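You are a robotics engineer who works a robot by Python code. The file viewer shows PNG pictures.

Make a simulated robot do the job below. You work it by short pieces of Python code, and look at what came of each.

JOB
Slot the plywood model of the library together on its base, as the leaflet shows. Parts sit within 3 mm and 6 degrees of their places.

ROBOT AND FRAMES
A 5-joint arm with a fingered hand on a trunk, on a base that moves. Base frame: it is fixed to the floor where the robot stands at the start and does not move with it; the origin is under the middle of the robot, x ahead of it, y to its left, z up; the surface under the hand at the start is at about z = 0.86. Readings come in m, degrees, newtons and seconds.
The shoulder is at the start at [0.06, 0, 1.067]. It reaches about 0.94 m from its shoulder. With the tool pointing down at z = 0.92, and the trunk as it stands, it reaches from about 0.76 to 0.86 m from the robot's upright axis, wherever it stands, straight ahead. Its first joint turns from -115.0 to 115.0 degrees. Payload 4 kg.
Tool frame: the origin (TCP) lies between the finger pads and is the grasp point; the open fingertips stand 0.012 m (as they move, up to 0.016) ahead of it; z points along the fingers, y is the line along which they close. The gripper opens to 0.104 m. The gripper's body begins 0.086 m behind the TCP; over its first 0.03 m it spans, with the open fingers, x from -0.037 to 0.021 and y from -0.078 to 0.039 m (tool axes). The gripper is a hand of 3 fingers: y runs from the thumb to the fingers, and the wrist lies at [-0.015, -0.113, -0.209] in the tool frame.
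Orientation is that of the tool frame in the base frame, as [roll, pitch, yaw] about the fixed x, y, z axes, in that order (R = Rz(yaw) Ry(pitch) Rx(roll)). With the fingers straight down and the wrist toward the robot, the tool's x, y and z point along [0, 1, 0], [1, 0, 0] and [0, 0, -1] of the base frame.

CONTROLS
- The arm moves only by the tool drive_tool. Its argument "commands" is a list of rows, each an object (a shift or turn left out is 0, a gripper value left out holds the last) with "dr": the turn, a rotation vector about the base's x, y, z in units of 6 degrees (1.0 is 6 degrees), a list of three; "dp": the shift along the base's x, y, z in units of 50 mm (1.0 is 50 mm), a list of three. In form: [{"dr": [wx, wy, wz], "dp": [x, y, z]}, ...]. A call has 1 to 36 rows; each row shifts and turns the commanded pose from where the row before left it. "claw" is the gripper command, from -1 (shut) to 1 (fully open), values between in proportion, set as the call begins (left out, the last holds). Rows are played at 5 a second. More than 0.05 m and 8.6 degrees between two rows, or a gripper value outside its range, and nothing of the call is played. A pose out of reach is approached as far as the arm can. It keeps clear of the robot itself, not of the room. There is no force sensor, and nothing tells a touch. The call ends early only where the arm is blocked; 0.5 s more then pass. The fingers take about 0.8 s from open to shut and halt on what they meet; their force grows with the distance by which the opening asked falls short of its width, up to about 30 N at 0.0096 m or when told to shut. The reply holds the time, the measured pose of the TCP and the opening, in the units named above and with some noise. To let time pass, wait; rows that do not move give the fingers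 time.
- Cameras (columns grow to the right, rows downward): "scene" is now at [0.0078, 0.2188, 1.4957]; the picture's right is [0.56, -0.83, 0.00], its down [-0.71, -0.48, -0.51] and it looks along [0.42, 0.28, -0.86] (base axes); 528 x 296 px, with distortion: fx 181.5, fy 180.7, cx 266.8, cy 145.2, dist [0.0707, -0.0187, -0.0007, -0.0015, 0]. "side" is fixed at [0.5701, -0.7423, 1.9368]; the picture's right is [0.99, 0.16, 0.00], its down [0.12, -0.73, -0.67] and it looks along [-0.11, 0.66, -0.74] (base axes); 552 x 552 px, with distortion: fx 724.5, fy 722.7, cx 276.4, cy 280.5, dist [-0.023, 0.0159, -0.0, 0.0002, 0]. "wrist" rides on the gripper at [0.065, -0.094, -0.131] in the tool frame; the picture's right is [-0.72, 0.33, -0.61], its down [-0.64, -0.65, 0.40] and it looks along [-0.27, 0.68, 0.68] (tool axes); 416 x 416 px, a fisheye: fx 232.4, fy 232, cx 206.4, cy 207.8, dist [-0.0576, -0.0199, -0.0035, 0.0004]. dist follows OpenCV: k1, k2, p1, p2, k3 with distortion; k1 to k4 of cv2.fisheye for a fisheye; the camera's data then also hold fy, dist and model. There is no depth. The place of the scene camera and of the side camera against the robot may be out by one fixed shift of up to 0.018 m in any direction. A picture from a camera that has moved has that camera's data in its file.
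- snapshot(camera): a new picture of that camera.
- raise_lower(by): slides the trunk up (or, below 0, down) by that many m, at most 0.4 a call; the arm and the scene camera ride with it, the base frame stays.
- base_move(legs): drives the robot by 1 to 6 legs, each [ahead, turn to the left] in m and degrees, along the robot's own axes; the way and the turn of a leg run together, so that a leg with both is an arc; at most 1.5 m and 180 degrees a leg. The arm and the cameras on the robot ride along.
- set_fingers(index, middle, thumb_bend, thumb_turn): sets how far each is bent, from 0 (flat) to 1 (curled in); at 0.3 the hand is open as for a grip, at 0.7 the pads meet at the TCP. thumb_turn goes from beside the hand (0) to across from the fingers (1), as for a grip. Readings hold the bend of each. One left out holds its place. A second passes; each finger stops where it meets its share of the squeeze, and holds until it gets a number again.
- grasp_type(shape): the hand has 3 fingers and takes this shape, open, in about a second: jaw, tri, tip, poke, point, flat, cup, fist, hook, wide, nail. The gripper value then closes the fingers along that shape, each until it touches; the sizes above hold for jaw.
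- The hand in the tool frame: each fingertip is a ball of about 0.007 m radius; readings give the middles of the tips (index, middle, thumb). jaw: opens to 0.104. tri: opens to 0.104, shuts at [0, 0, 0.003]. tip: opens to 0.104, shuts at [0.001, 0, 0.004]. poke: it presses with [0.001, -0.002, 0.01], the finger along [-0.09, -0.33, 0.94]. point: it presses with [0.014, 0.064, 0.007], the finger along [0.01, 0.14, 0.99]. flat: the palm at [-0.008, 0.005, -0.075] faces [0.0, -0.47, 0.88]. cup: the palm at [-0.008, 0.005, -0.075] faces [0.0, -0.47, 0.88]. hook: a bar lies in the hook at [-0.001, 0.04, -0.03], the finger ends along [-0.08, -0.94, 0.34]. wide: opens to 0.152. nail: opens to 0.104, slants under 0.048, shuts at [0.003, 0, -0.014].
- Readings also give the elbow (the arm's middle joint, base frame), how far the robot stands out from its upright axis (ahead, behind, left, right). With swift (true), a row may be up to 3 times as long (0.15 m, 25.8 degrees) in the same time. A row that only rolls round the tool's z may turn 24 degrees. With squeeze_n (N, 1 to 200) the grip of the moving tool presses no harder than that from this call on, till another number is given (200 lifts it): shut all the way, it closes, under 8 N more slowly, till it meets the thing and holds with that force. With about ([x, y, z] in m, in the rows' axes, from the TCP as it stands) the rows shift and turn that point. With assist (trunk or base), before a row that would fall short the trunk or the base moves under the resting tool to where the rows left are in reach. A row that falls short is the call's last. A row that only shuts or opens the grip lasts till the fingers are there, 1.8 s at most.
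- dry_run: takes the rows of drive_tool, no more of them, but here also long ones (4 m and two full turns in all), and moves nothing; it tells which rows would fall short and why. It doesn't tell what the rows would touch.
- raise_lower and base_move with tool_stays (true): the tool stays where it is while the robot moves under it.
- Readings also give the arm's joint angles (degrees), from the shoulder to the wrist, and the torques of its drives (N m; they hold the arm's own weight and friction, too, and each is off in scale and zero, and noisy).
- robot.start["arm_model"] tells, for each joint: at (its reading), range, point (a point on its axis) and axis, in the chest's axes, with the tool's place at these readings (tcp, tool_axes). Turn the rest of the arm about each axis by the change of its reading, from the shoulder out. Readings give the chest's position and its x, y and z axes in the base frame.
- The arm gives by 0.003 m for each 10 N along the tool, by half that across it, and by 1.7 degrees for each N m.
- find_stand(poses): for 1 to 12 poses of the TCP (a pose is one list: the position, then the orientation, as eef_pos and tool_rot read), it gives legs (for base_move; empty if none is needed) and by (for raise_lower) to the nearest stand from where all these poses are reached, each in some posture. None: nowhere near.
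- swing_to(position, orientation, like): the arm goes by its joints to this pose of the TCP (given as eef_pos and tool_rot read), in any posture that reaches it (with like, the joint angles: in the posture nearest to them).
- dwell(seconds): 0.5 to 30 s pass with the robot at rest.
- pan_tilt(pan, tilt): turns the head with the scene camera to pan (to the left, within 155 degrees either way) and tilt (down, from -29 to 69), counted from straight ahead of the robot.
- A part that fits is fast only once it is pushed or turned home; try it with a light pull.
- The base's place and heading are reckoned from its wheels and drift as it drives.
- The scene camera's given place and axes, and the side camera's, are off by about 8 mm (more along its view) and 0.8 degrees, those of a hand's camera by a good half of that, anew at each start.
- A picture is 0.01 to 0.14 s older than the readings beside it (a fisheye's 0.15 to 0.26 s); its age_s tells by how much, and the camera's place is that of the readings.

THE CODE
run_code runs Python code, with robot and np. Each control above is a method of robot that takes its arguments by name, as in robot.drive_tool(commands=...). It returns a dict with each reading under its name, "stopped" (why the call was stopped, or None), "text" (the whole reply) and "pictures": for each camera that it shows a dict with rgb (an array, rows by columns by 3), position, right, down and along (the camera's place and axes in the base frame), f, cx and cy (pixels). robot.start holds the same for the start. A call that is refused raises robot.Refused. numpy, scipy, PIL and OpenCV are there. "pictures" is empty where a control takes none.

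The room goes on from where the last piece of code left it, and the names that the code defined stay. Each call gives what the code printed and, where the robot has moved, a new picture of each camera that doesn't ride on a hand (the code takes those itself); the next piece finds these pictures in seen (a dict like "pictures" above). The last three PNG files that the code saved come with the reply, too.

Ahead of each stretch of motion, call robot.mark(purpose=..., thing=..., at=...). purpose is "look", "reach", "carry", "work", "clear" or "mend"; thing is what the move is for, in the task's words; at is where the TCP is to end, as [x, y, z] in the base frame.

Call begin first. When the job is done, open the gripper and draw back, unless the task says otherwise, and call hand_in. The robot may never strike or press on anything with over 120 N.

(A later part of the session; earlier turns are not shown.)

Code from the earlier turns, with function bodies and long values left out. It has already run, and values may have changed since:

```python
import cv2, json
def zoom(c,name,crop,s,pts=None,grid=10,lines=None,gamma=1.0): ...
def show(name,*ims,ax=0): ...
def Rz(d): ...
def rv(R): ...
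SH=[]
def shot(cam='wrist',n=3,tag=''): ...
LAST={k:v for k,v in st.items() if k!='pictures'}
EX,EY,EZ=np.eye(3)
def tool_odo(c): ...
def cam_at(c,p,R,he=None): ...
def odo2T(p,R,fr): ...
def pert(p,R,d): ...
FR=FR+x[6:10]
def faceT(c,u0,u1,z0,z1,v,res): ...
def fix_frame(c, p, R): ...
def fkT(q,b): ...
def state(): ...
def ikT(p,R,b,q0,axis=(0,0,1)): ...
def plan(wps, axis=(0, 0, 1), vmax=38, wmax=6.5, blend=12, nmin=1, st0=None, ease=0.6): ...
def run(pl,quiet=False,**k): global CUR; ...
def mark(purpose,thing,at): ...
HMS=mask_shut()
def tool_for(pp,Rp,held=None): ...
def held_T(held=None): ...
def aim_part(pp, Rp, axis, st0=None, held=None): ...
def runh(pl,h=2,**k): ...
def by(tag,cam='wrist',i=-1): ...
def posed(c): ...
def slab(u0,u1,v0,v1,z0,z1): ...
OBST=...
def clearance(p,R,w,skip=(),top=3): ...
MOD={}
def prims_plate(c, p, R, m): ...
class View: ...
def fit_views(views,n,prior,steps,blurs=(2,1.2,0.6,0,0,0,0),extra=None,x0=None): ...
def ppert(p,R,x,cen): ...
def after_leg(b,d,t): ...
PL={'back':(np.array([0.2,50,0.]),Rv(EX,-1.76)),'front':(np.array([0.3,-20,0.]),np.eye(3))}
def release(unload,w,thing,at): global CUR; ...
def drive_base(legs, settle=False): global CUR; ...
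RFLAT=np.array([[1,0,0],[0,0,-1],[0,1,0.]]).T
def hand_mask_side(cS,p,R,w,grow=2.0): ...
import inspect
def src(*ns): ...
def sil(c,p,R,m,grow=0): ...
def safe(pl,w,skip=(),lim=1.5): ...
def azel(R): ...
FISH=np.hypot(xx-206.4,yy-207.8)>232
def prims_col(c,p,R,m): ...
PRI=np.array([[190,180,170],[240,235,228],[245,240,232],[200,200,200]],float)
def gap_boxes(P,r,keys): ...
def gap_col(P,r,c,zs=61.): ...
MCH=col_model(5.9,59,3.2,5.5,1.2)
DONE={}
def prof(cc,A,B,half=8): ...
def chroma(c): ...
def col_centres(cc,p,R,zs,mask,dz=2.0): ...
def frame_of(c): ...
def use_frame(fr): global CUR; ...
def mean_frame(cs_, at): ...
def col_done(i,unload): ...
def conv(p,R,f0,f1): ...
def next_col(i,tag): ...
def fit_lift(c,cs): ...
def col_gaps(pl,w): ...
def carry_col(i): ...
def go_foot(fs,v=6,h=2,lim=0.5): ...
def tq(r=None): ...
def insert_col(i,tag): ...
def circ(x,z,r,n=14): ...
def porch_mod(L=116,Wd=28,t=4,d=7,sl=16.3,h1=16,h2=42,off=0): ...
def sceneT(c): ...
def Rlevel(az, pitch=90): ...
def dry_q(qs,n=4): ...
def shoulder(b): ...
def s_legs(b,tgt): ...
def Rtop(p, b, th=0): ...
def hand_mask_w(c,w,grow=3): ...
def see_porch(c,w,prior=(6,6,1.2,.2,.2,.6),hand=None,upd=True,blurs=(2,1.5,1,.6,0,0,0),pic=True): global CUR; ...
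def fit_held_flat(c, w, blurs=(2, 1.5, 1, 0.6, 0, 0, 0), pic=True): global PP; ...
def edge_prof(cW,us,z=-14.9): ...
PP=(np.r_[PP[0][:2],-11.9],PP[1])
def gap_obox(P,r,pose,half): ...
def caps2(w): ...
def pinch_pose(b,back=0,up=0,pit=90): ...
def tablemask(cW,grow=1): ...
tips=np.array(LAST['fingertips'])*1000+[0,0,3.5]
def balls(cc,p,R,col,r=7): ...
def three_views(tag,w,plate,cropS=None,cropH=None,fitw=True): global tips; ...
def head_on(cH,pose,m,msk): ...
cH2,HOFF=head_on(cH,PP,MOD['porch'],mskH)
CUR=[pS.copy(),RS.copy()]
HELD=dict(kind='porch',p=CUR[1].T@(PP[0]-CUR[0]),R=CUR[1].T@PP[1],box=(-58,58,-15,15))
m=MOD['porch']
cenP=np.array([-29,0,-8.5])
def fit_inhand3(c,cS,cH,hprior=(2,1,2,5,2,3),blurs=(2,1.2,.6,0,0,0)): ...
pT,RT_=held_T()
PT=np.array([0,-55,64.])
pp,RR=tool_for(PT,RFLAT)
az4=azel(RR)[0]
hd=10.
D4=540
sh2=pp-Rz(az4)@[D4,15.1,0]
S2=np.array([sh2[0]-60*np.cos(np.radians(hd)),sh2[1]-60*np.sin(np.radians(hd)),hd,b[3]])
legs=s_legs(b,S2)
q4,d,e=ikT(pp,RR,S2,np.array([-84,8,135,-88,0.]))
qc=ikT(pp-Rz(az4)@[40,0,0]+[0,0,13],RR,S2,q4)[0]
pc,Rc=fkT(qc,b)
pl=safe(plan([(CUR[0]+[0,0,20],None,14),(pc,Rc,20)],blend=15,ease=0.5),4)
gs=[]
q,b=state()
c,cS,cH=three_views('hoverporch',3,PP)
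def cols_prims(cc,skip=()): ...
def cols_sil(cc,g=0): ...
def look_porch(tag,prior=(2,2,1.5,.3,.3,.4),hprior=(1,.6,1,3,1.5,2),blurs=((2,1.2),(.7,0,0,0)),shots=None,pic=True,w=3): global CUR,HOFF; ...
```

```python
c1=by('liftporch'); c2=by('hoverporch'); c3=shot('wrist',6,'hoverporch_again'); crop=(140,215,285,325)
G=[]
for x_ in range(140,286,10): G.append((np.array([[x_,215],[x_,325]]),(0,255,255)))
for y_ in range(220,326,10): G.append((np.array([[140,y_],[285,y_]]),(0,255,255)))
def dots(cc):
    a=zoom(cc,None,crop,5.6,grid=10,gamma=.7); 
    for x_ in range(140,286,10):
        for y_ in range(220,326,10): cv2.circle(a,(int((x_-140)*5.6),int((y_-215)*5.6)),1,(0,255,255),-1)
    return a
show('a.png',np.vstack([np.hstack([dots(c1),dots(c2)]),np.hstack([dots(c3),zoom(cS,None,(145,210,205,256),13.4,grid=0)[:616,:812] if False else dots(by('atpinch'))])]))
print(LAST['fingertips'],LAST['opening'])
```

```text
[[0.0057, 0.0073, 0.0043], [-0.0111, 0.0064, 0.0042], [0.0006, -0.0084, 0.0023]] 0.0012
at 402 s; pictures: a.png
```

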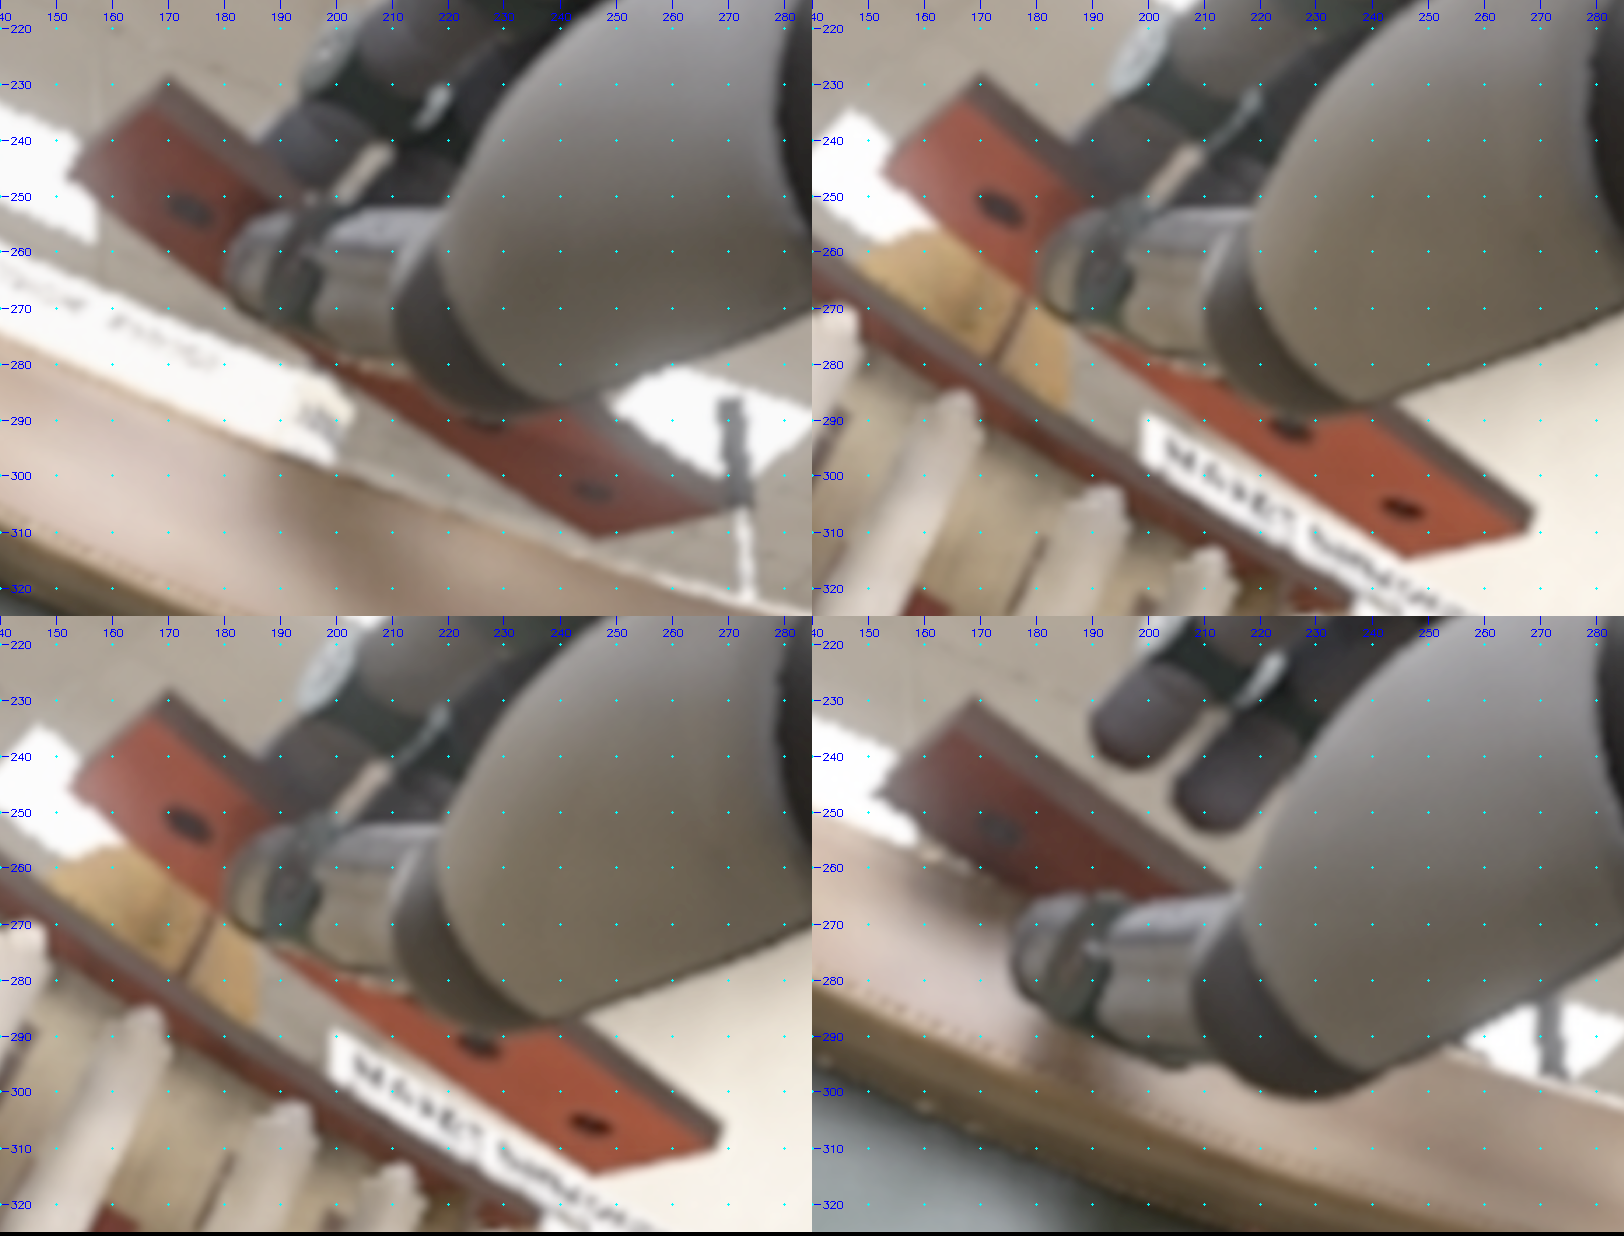

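```python
s_=inspect.getsource(look_porch).replace("blurs=bl,x0=x)","blurs=bl,x0=x,extra=lambda x:np.array([((lambda a,B:((np.array([0,-0.7,7.])-a)@B[:,1]))(*ppert(hp,hR,x[6:12],cenP)))/0.12]))")
import linecache
def redefine(s,name):
    fn='<%s%d>'%(name,len(linecache.cache)); linecache.cache[fn]=(len(s),None,s.splitlines(True),fn); exec(compile(s,fn,'exec'),globals())
redefine(s_,'look_porch')
c=by('hoverporch') if by('hoverporch')['cam']=='wrist' else None
_=look_porch('hoverporch',prior=(3,3,2,.3,.3,.5),hprior=(1,1.5,2,3,1.5,2),shots=(c,cS,cH),pic=False)
def porch_goal(z,du=0,dv=0):
    # z: height of the underside at the lower of the two outer holes; the roll is left free
    pp,RR,left=aim_part(np.array([du,-55+dv,z+3]),RFLAT,EY); zz=abs(42*np.sin(np.radians(left))); return aim_part(np.array([du,-55+dv,z+3+zz]),RFLAT,EY)
pg,Rg,left=porch_goal(69.3); print(np.round(pg,1),'roll',round(left,2))
def thumb_gaps(pl,w=3):
    P0,r0=caps2(w); return np.round([min(min(gap_col(p+P0@R.T,r0,DONE[j]) for j in DONE) for p,R in pl['poses'][1:]),min(gap_boxes(p+P0@R.T,r0,['roof','base','table','sideL','domeB'])[0] for p,R in pl['poses'][1:])],1)
pl=plan([(pg+[0,-12,1.5],Rg,12),(pg,Rg,6)],axis=EY,ease=0.5); print(thumb_gaps(pl),len(pl['rows']),pl['left'])
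pl_end=plan([(porch_goal(60)[0],Rg,6)],axis=EY); print('seated',thumb_gaps(pl_end))
```

```text
tool [ -25.91 -118.21   77.63] corr [-0.   -0.26  0.01 -0.15  0.34 -0.03] in hand [-0.2   0.32 -0.37  0.07 -0.11 -0.11] head [-0.4 -1.   0.8] rms [0.77, 1.13, 1.63, 1.6, 1.67, 1.31]
plate off [  2.95 -45.33  12.04] [ 0.15  2.64 -0.45] holes off [[2.9, -45.0, 14.0], [2.8, -45.7, 10.1]] tips [[-35.3, -7.3, -10.7], [-18.5, -7.4, -9.8], [-29.2, 8.1, -12.3]]
[-28.7 -73.1  76.6] roll 3.27
[ 5.4 22.1] 6 2.710516391139738e-07
seated [ 3.6 17.4]
at 402 s; pictures: none, as the robot has not moved
```

```python
mark('carry','porch roof',pg); runh(pl,2); _=look_porch('overpins')
```

```text
aim [-28.7 -73.1  76.6] left 0.00 rows 8
t 404.1 eef [-29.4 -72.8  78.5] [89.6, 0.7, 136.1] open 0.0012 q [-84.0, 8.1, 133.1, -88.7, -0.9] tq [-0.06, -13.64, -6.84, -0.7, 0.13] base [-0.156, -0.118, -37.3] chestz 0.758
tool [-29.05 -72.62  76.86] corr [ 0.24  0.3  -0.51  0.05 -0.02  0.41] in hand [-0.27  0.19 -0.13  0.14  0.57  0.46] head [-2.5  2.9  1.5] rms [0.86, 1.05, 1.24, 1.85, 1.38, 1.95]
plate off [-0.61  0.16 10.79] [ 0.24  3.27 -0.38] holes off [[-0.7, 0.4, 13.2], [-0.8, -0.1, 8.4]] tips [[-35.1, -7.4, -10.6], [-18.3, -7.7, -9.6], [-28.8, 7.9, -12.2]]
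at 404 s; pictures: scene, side, a.png
```

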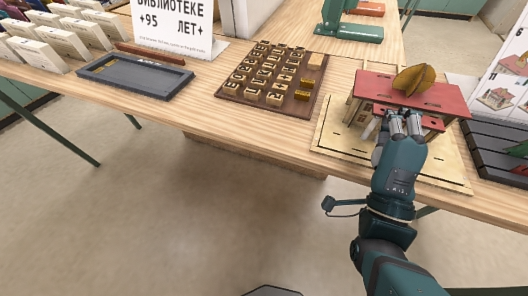

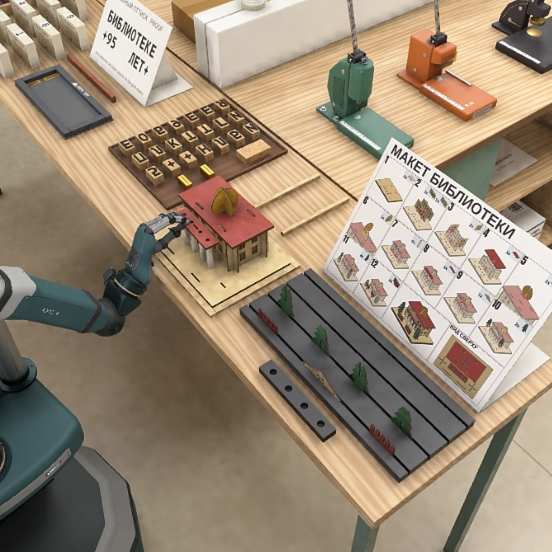

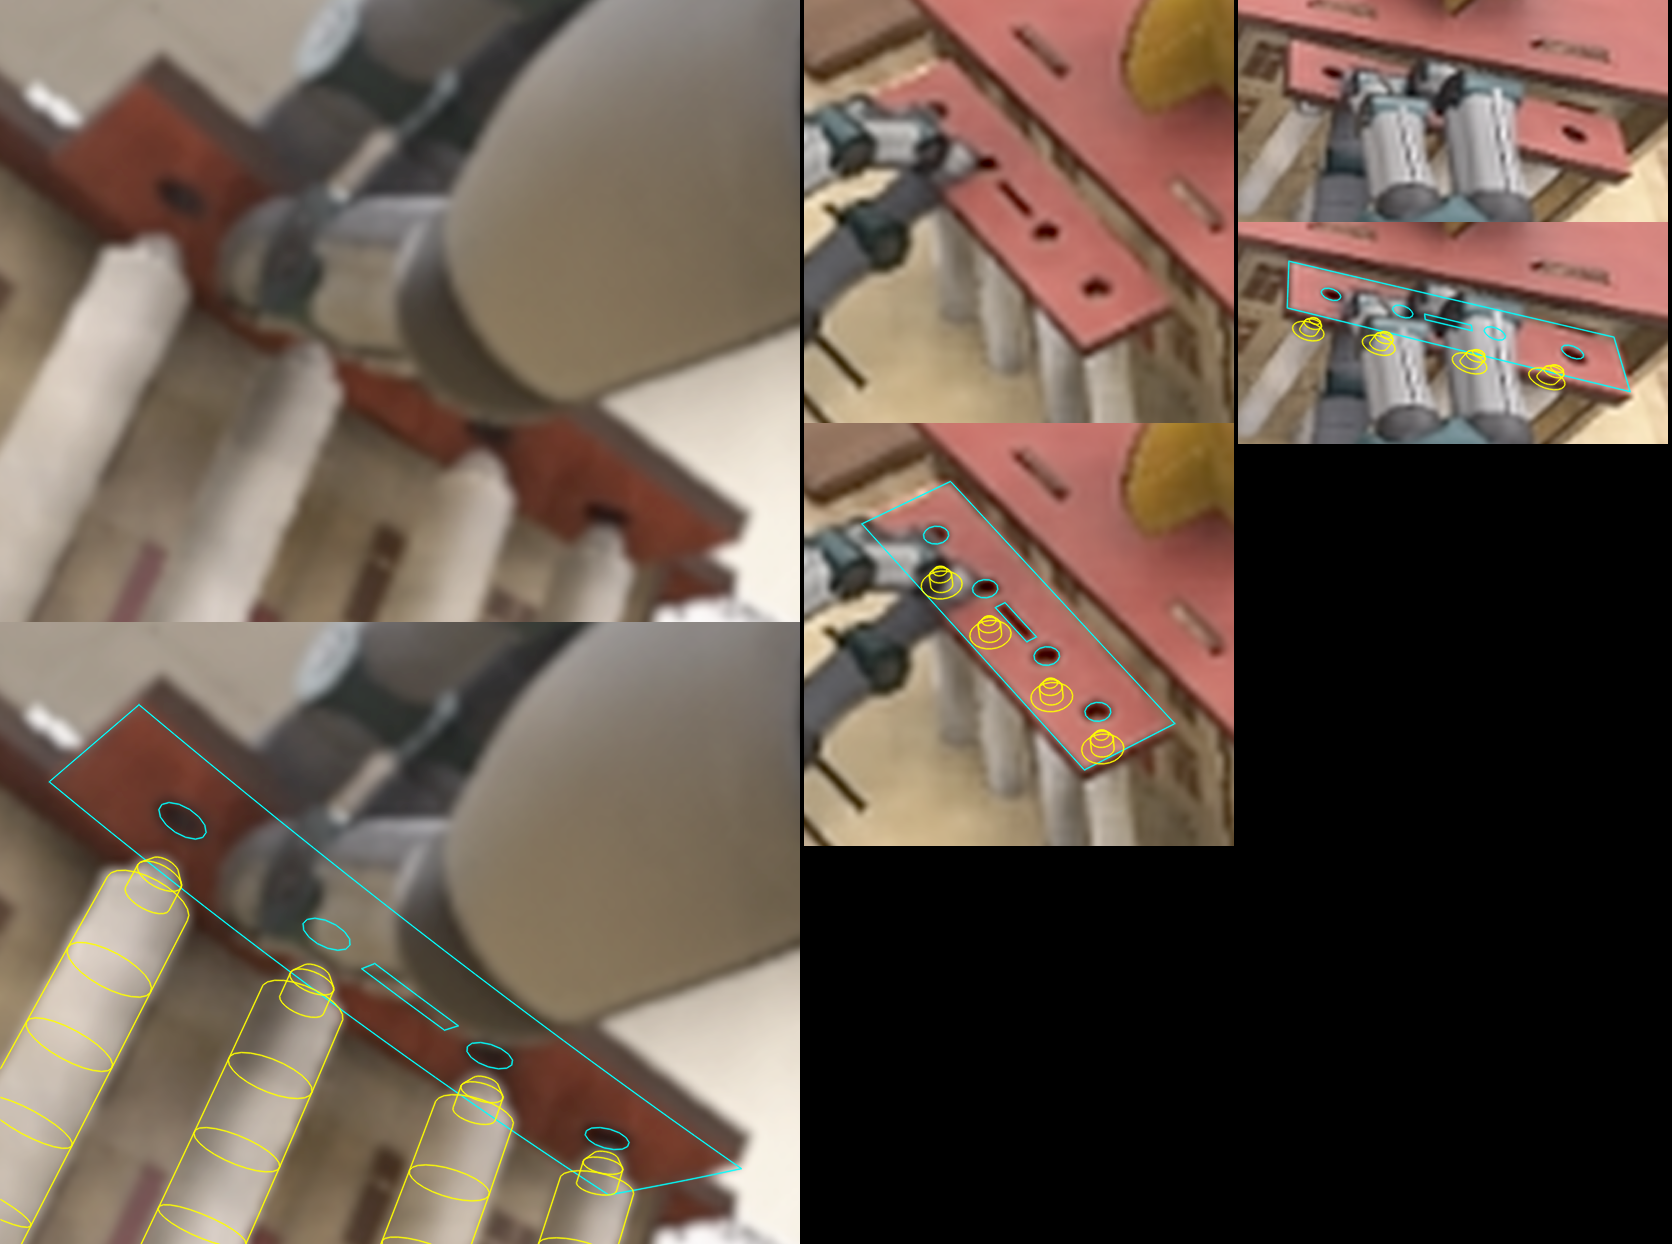

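```python
mark('work','porch roof',CUR[0]-[0,0,13]); t0=tq()
pl=plan([(CUR[0]+[0.8,-0.15,-1.8],None,2.5),(CUR[0]+[0.8,-0.15,-7.0],None,2.5)],blend=1,ease=0.2); runh(pl,2); print('torque change',np.round(tq()-t0,2))
_=look_porch('inpins1',hprior=(1,1,1,3,1.5,3))
```

```text
aim [-28.2 -72.8  69.9] left -0.08 rows 6
t 405.4 eef [-28.  -72.9  70.7] [89.6, 0.7, 136.2] open 0.0012 q [-83.9, 9.1, 133.5, -89.9, -0.9] tq [-0.15, -13.6, -6.99, -0.66, 0.1] base [-0.156, -0.118, -37.3] chestz 0.758
torque change [-0.09  0.04 -0.15  0.04 -0.03]
tool [-27.81 -73.    70.96] corr [ 0.27 -0.27  0.96 -0.27  0.22 -0.09] in hand [ 0.04  0.11 -0.15 -0.05  0.24  0.26] head [ 1.2  2.3 -0.4] rms [0.84, 1.06, 1.16, 1.14, 1.18, 1.49]
plate off [ 0.68 -0.5   4.4 ] [-0.13  3.82 -0.62] holes off [[0.6, -0.1, 7.2], [0.4, -1.0, 1.6]] tips [[-35.2, -7.5, -10.5], [-18.4, -7.8, -9.4], [-28.8, 7.8, -12.0]]
at 405 s; pictures: scene, side, a.png
```

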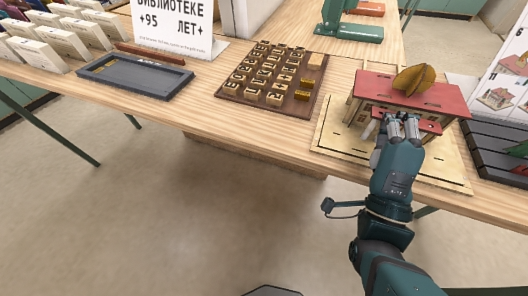

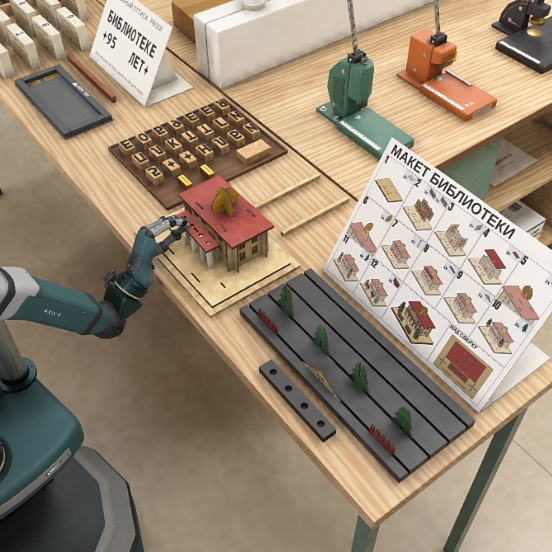

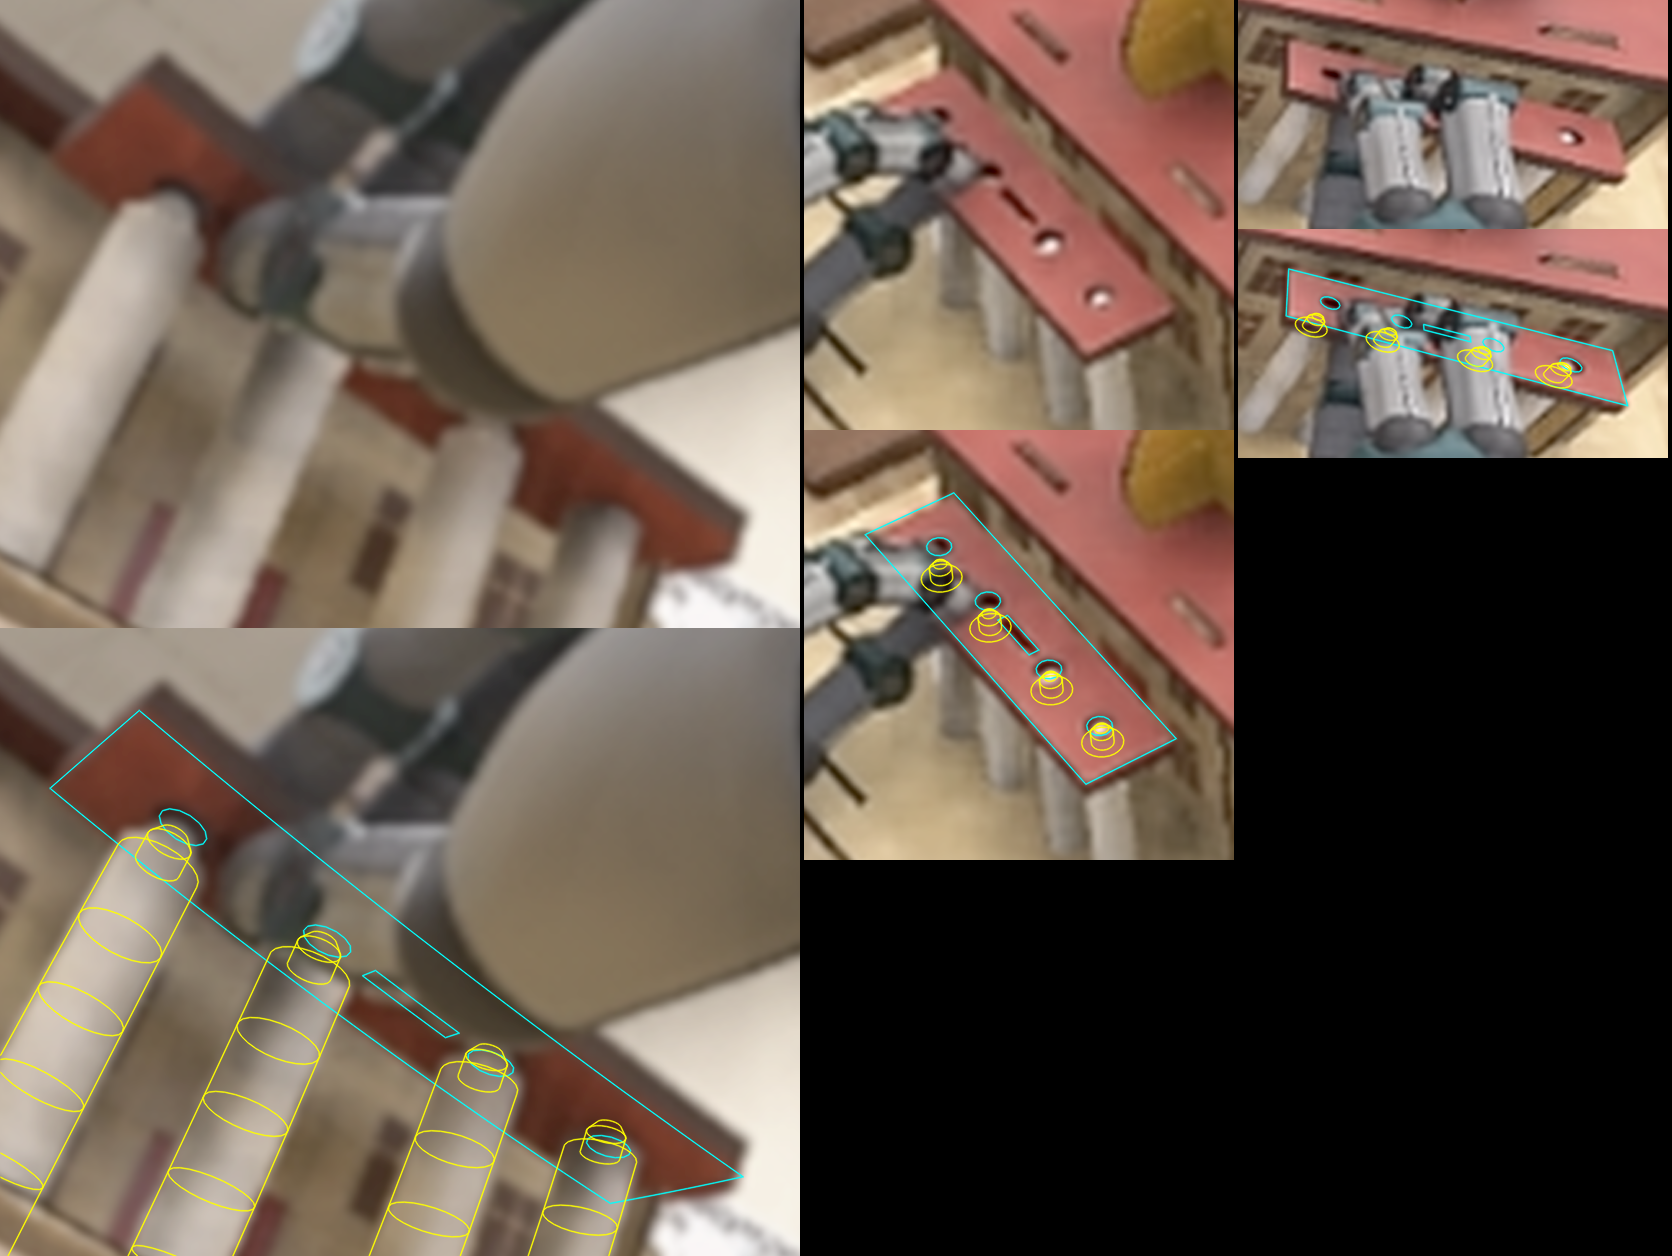

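```python
pl=plan([(CUR[0]+[-0.2,0.2,-7.0],None,2.2)],ease=0); runh(pl,2); print('torque change',np.round(tq()-t0,2),LAST['opening'],LAST['fingertips'])
a,B=ppert(HELD['p'],HELD['R'],np.r_[0,0,0,0,0,-3.],cenP); HELD.update(p=a,R=B)
_=look_porch('inpins2',hprior=(1,1,1,3,1.5,4))
```

```text
aim [-28.  -72.8  64. ] left 0.02 rows 6
t 406.7 eef [-27.4 -73.4  65.2] [89.5, 0.8, 136.2] open 0.0012 q [-84.0, 10.0, 133.6, -91.1, -1.0] tq [-0.21, -11.25, -5.27, -0.17, 0.12] base [-0.156, -0.1179, -37.3] chestz 0.758
torque change [-0.15  2.39  1.57  0.53 -0.01] 0.0012 [[0.0057, 0.0073, 0.0043], [-0.011, 0.0072, 0.0041], [0.0009, -0.0077, 0.0032]]
tool [-28.29 -72.75  64.8 ] corr [-0.31  0.35  0.74  0.01 -0.05  0.34] in hand [ 0.05 -0.11 -0.27  1.23 -0.2  -0.4 ] head [ 0.   0.8 -0.6] rms [0.84, 0.97, 1.22, 1.22, 1.41, 1.47]
plate off [ 0.19 -0.25  0.55] [ 1.44  0.05 -0.1 ] holes off [[0.2, -0.1, 0.6], [0.2, -0.2, 0.5]] tips [[-34.8, -7.8, -10.0], [-18.1, -7.9, -9.1], [-29.7, 7.2, -11.0]]
at 407 s; pictures: scene, side, a.png
```

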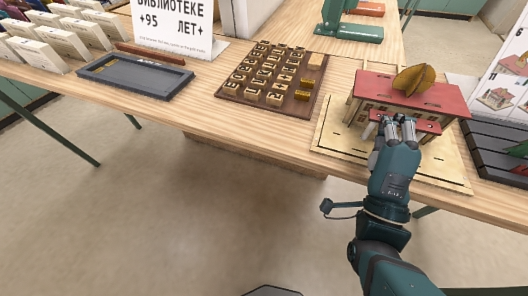

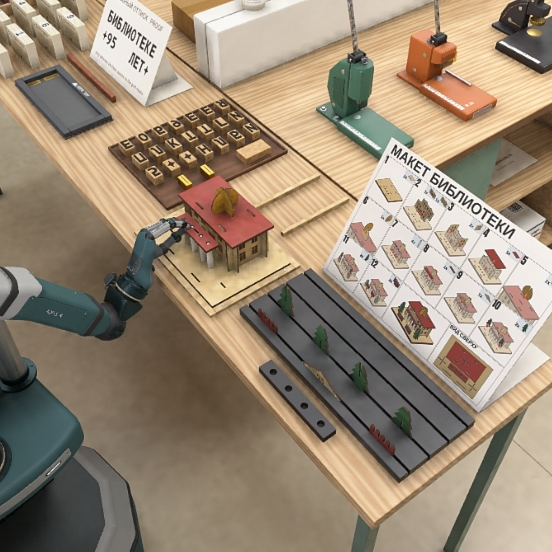

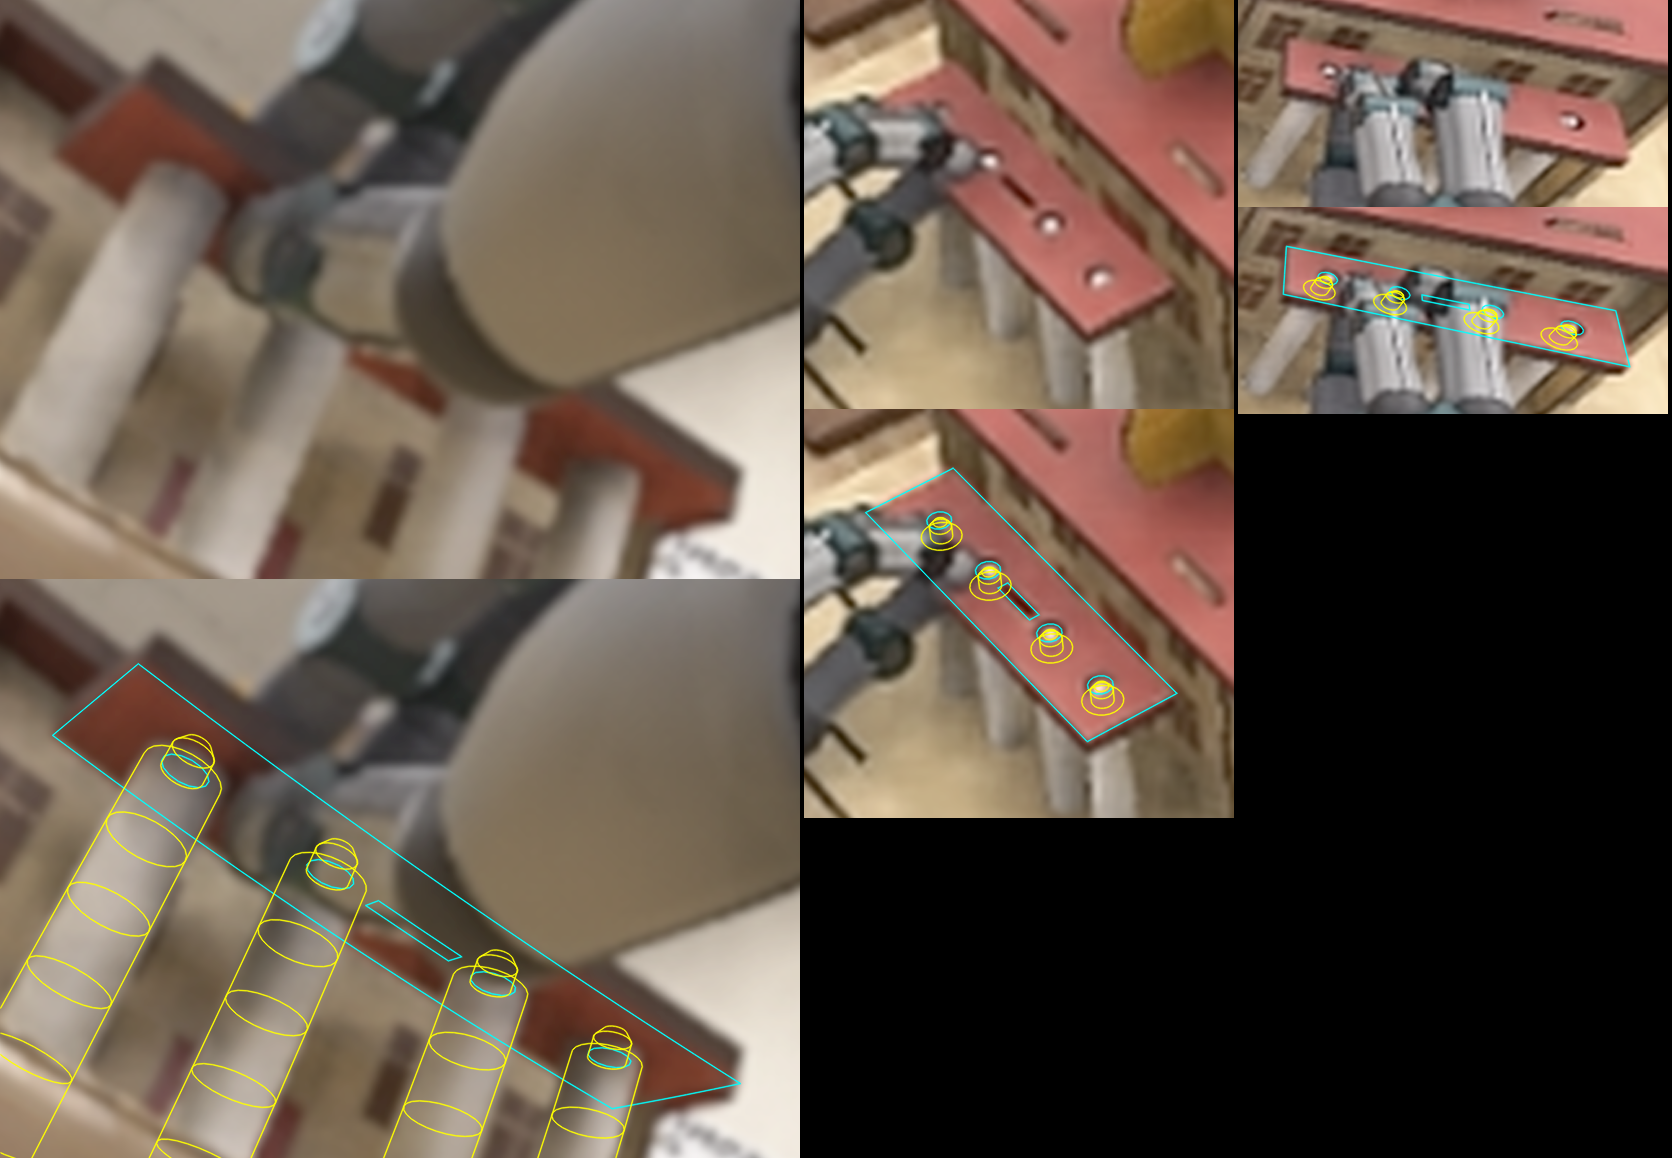

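```python
f=CUR[1][:,2]*[1,1,0]; f/=np.linalg.norm(f)
release(0.6,15,'porch roof',CUR[0]-42*f); HELD=None
PL['porch']=(PT.copy(),RFLAT.copy()); OBST['porch']=slab(-58,58,-70,-40,61,67)
pl=plan([(CUR[0]-14*f+[0,0,0.5],None,6),(CUR[0]-42*f+[0,0,4],None,14)],ease=0.4); runh(pl,1)
c,cS,cH=three_views('porchdone',15,None); cS['up']=EZ; cH['position']=cH['position']+HOFF; cH['up']=EZ; m=MOD['porch']
po,Ro=odo2T(*tool_odo(c),FR)
def wc(x): d=cam_at(c,*pert(po,Ro,x[:6])); d['up']=EZ; return d
def pp_(x): return ppert(PT,RFLAT,x[6:12],np.zeros(3))
x=np.zeros(12); cW=wc(x); hm=hand_mask_w(c,15)|HMS|FISH
vs=[View(cW,lambda _,x:prims_plate(wc(x),*pp_(x),dict(m,marks=[])),hm|cols_sil(cW,1),1),View(cW,lambda _,x:cols_prims(wc(x)),hm|tablemask(cW,10)|(sil(cW,PT,RFLAT,m,1)&~sil(cW,DONE[0]-[0,0,9],np.eye(3),MCH,0)&False),0.7),View(cS,lambda cc,x:prims_plate(cc,*pp_(x),m),sil(cS,*PL['roof'],MOD['roof'],0),1.5)]
vs[1]=View(cW,lambda _,x:[(l,u) for l,u in cols_prims(wc(x)) if l==1],hm|tablemask(cW,10),0.7); vs[1].pri=PRI
x,sd,dx=fit_views(vs,12,[2,2,1.5,.3,.3,.4,1,1,1,3,1,1],[.2,.2,.2,.05,.05,.05,.2,.2,.3,.4,.4,.4],blurs=(1.5,1,.6,0,0,0)); a,B=pp_(x); print('porch off',np.round(a-PT,2),np.round(rv(B@RFLAT.T),2),np.round(x[:6],2))
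cW=wc(x); show('a.png',zoom(cW,None,(110,235,250,350),6,grid=0,gamma=.8),zoom(cS,None,(170,200,230,262),11,grid=0,lines=[np.vstack([u,u[:1]]) for l,u in prims_plate(cS,PT,RFLAT,m) if l==1]),ax=1)
```

```text
aim [ -25.6 -114.7   68.8] left 0.05 rows 7
t 409.8 eef [ -25.1 -113.8   68.5] [89.7, 0.6, 136.2] open 0.0161 q [-84.0, 3.6, 141.1, -92.1, -0.9] tq [0.17, -11.47, -6.38, -0.76, 0.06] base [-0.156, -0.1179, -37.3] chestz 0.758
porch off [ 0.92 -0.18  1.07] [ 1.6  -0.13 -0.26] [-1.02 -0.98 -0.01  0.05  0.05  0.03]
at 410 s; pictures: scene, side, a.png
```

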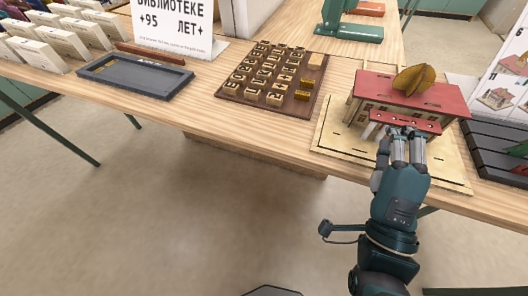

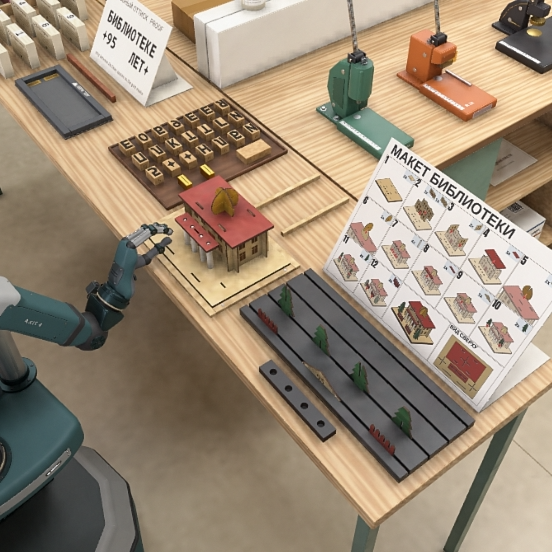

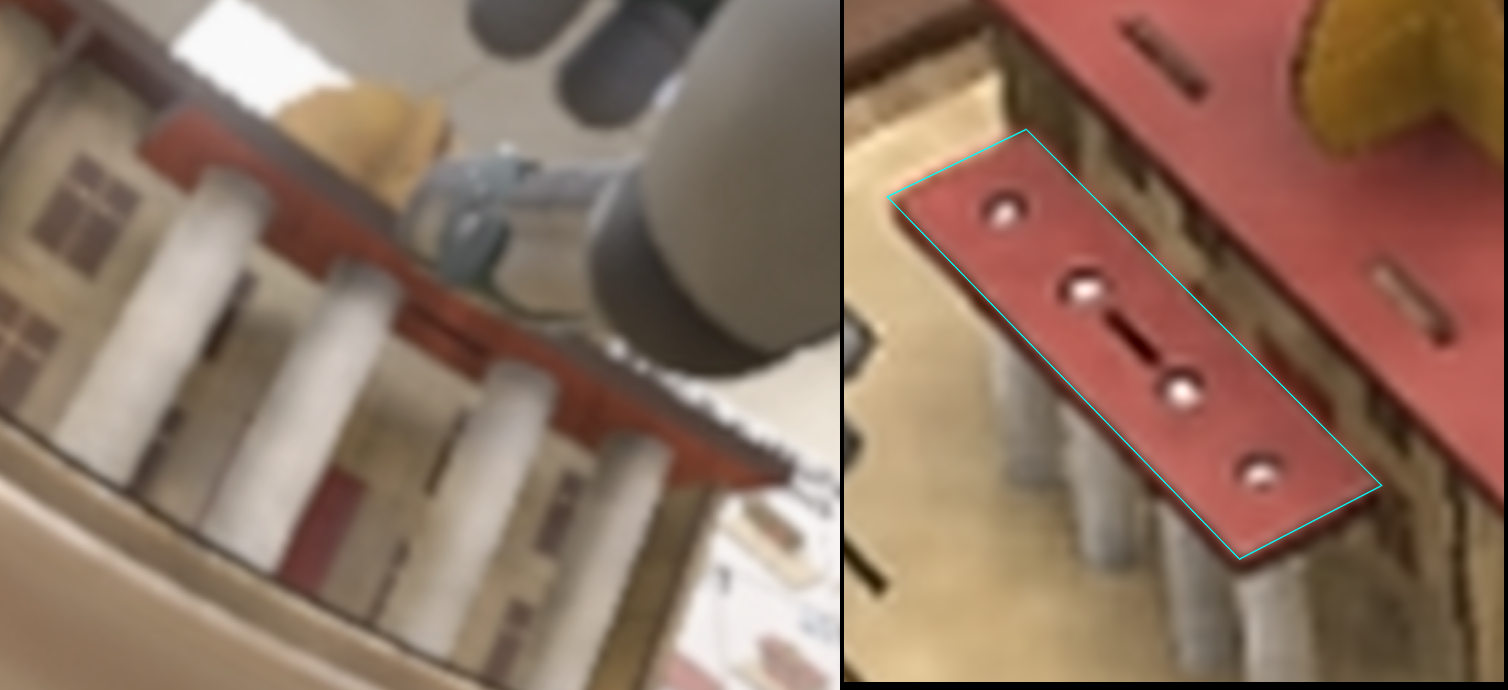

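```python
PL['porch']=(np.array([0,-55,64.5]),RFLAT.copy()); FRM=FR.copy()
print([(c['i'],c['tag']) for c in SH if c['cam']=='wrist' and 'pose' in c and c['pose'][0][0]>150])
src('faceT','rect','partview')
```

```text
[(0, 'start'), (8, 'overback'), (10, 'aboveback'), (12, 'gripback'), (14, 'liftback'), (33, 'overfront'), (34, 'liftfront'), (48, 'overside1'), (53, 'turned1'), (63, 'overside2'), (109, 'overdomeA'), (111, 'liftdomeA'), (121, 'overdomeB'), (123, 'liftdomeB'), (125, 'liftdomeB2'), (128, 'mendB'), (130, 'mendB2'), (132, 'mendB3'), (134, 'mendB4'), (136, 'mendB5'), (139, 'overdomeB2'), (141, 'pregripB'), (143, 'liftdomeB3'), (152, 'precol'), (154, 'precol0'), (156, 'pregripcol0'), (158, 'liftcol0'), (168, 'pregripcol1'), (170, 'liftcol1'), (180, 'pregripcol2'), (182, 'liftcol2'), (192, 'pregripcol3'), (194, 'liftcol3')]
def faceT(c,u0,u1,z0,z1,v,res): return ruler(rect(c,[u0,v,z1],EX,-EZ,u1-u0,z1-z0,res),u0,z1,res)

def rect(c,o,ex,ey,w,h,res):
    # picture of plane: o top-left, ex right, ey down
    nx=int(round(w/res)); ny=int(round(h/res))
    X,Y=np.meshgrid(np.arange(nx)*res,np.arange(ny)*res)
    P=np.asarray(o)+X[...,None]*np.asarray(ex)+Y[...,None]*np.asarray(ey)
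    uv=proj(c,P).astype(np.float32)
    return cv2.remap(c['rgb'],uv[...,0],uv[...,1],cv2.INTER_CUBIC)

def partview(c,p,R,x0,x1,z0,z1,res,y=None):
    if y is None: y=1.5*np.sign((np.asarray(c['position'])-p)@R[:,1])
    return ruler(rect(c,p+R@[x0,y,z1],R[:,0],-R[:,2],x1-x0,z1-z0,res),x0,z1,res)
at 410 s; pictures: none, as the robot has not moved
```

```python
ims=[]
for i in (109,121,128,130,139,152,154,168):
    cW=posed(SH[i]); a=faceT(cW,330,452,-10,42,-56.5,0.15); cv2.putText(a,'%d %s'%(i,np.round(cW['position'])),(300,40),0,0.5,(255,255,0),1); ims.append(a)
show('a.png',np.hstack([np.vstack(ims[:4]),np.vstack(ims[4:])]))
ims=[]
for i,u in ((8,234),(10,234),(33,234),(152,234),(154,234),(109,234),(180,545),(192,545),(194,545),(63,545),(48,545),(139,545)):
    cW=posed(SH[i]); a=faceT(cW,u-36,u+36,-6,38,-56.5,0.135); cv2.putText(a,'%d %s'%(i,np.round(cW['position'])),(200,40),0,0.5,(255,255,0),1); ims.append(a)
show('b.png',np.vstack([np.hstack(ims[k:k+3]) for k in(0,3,6,9)]))
```

```text
at 410 s; pictures: a.png, b.png
```

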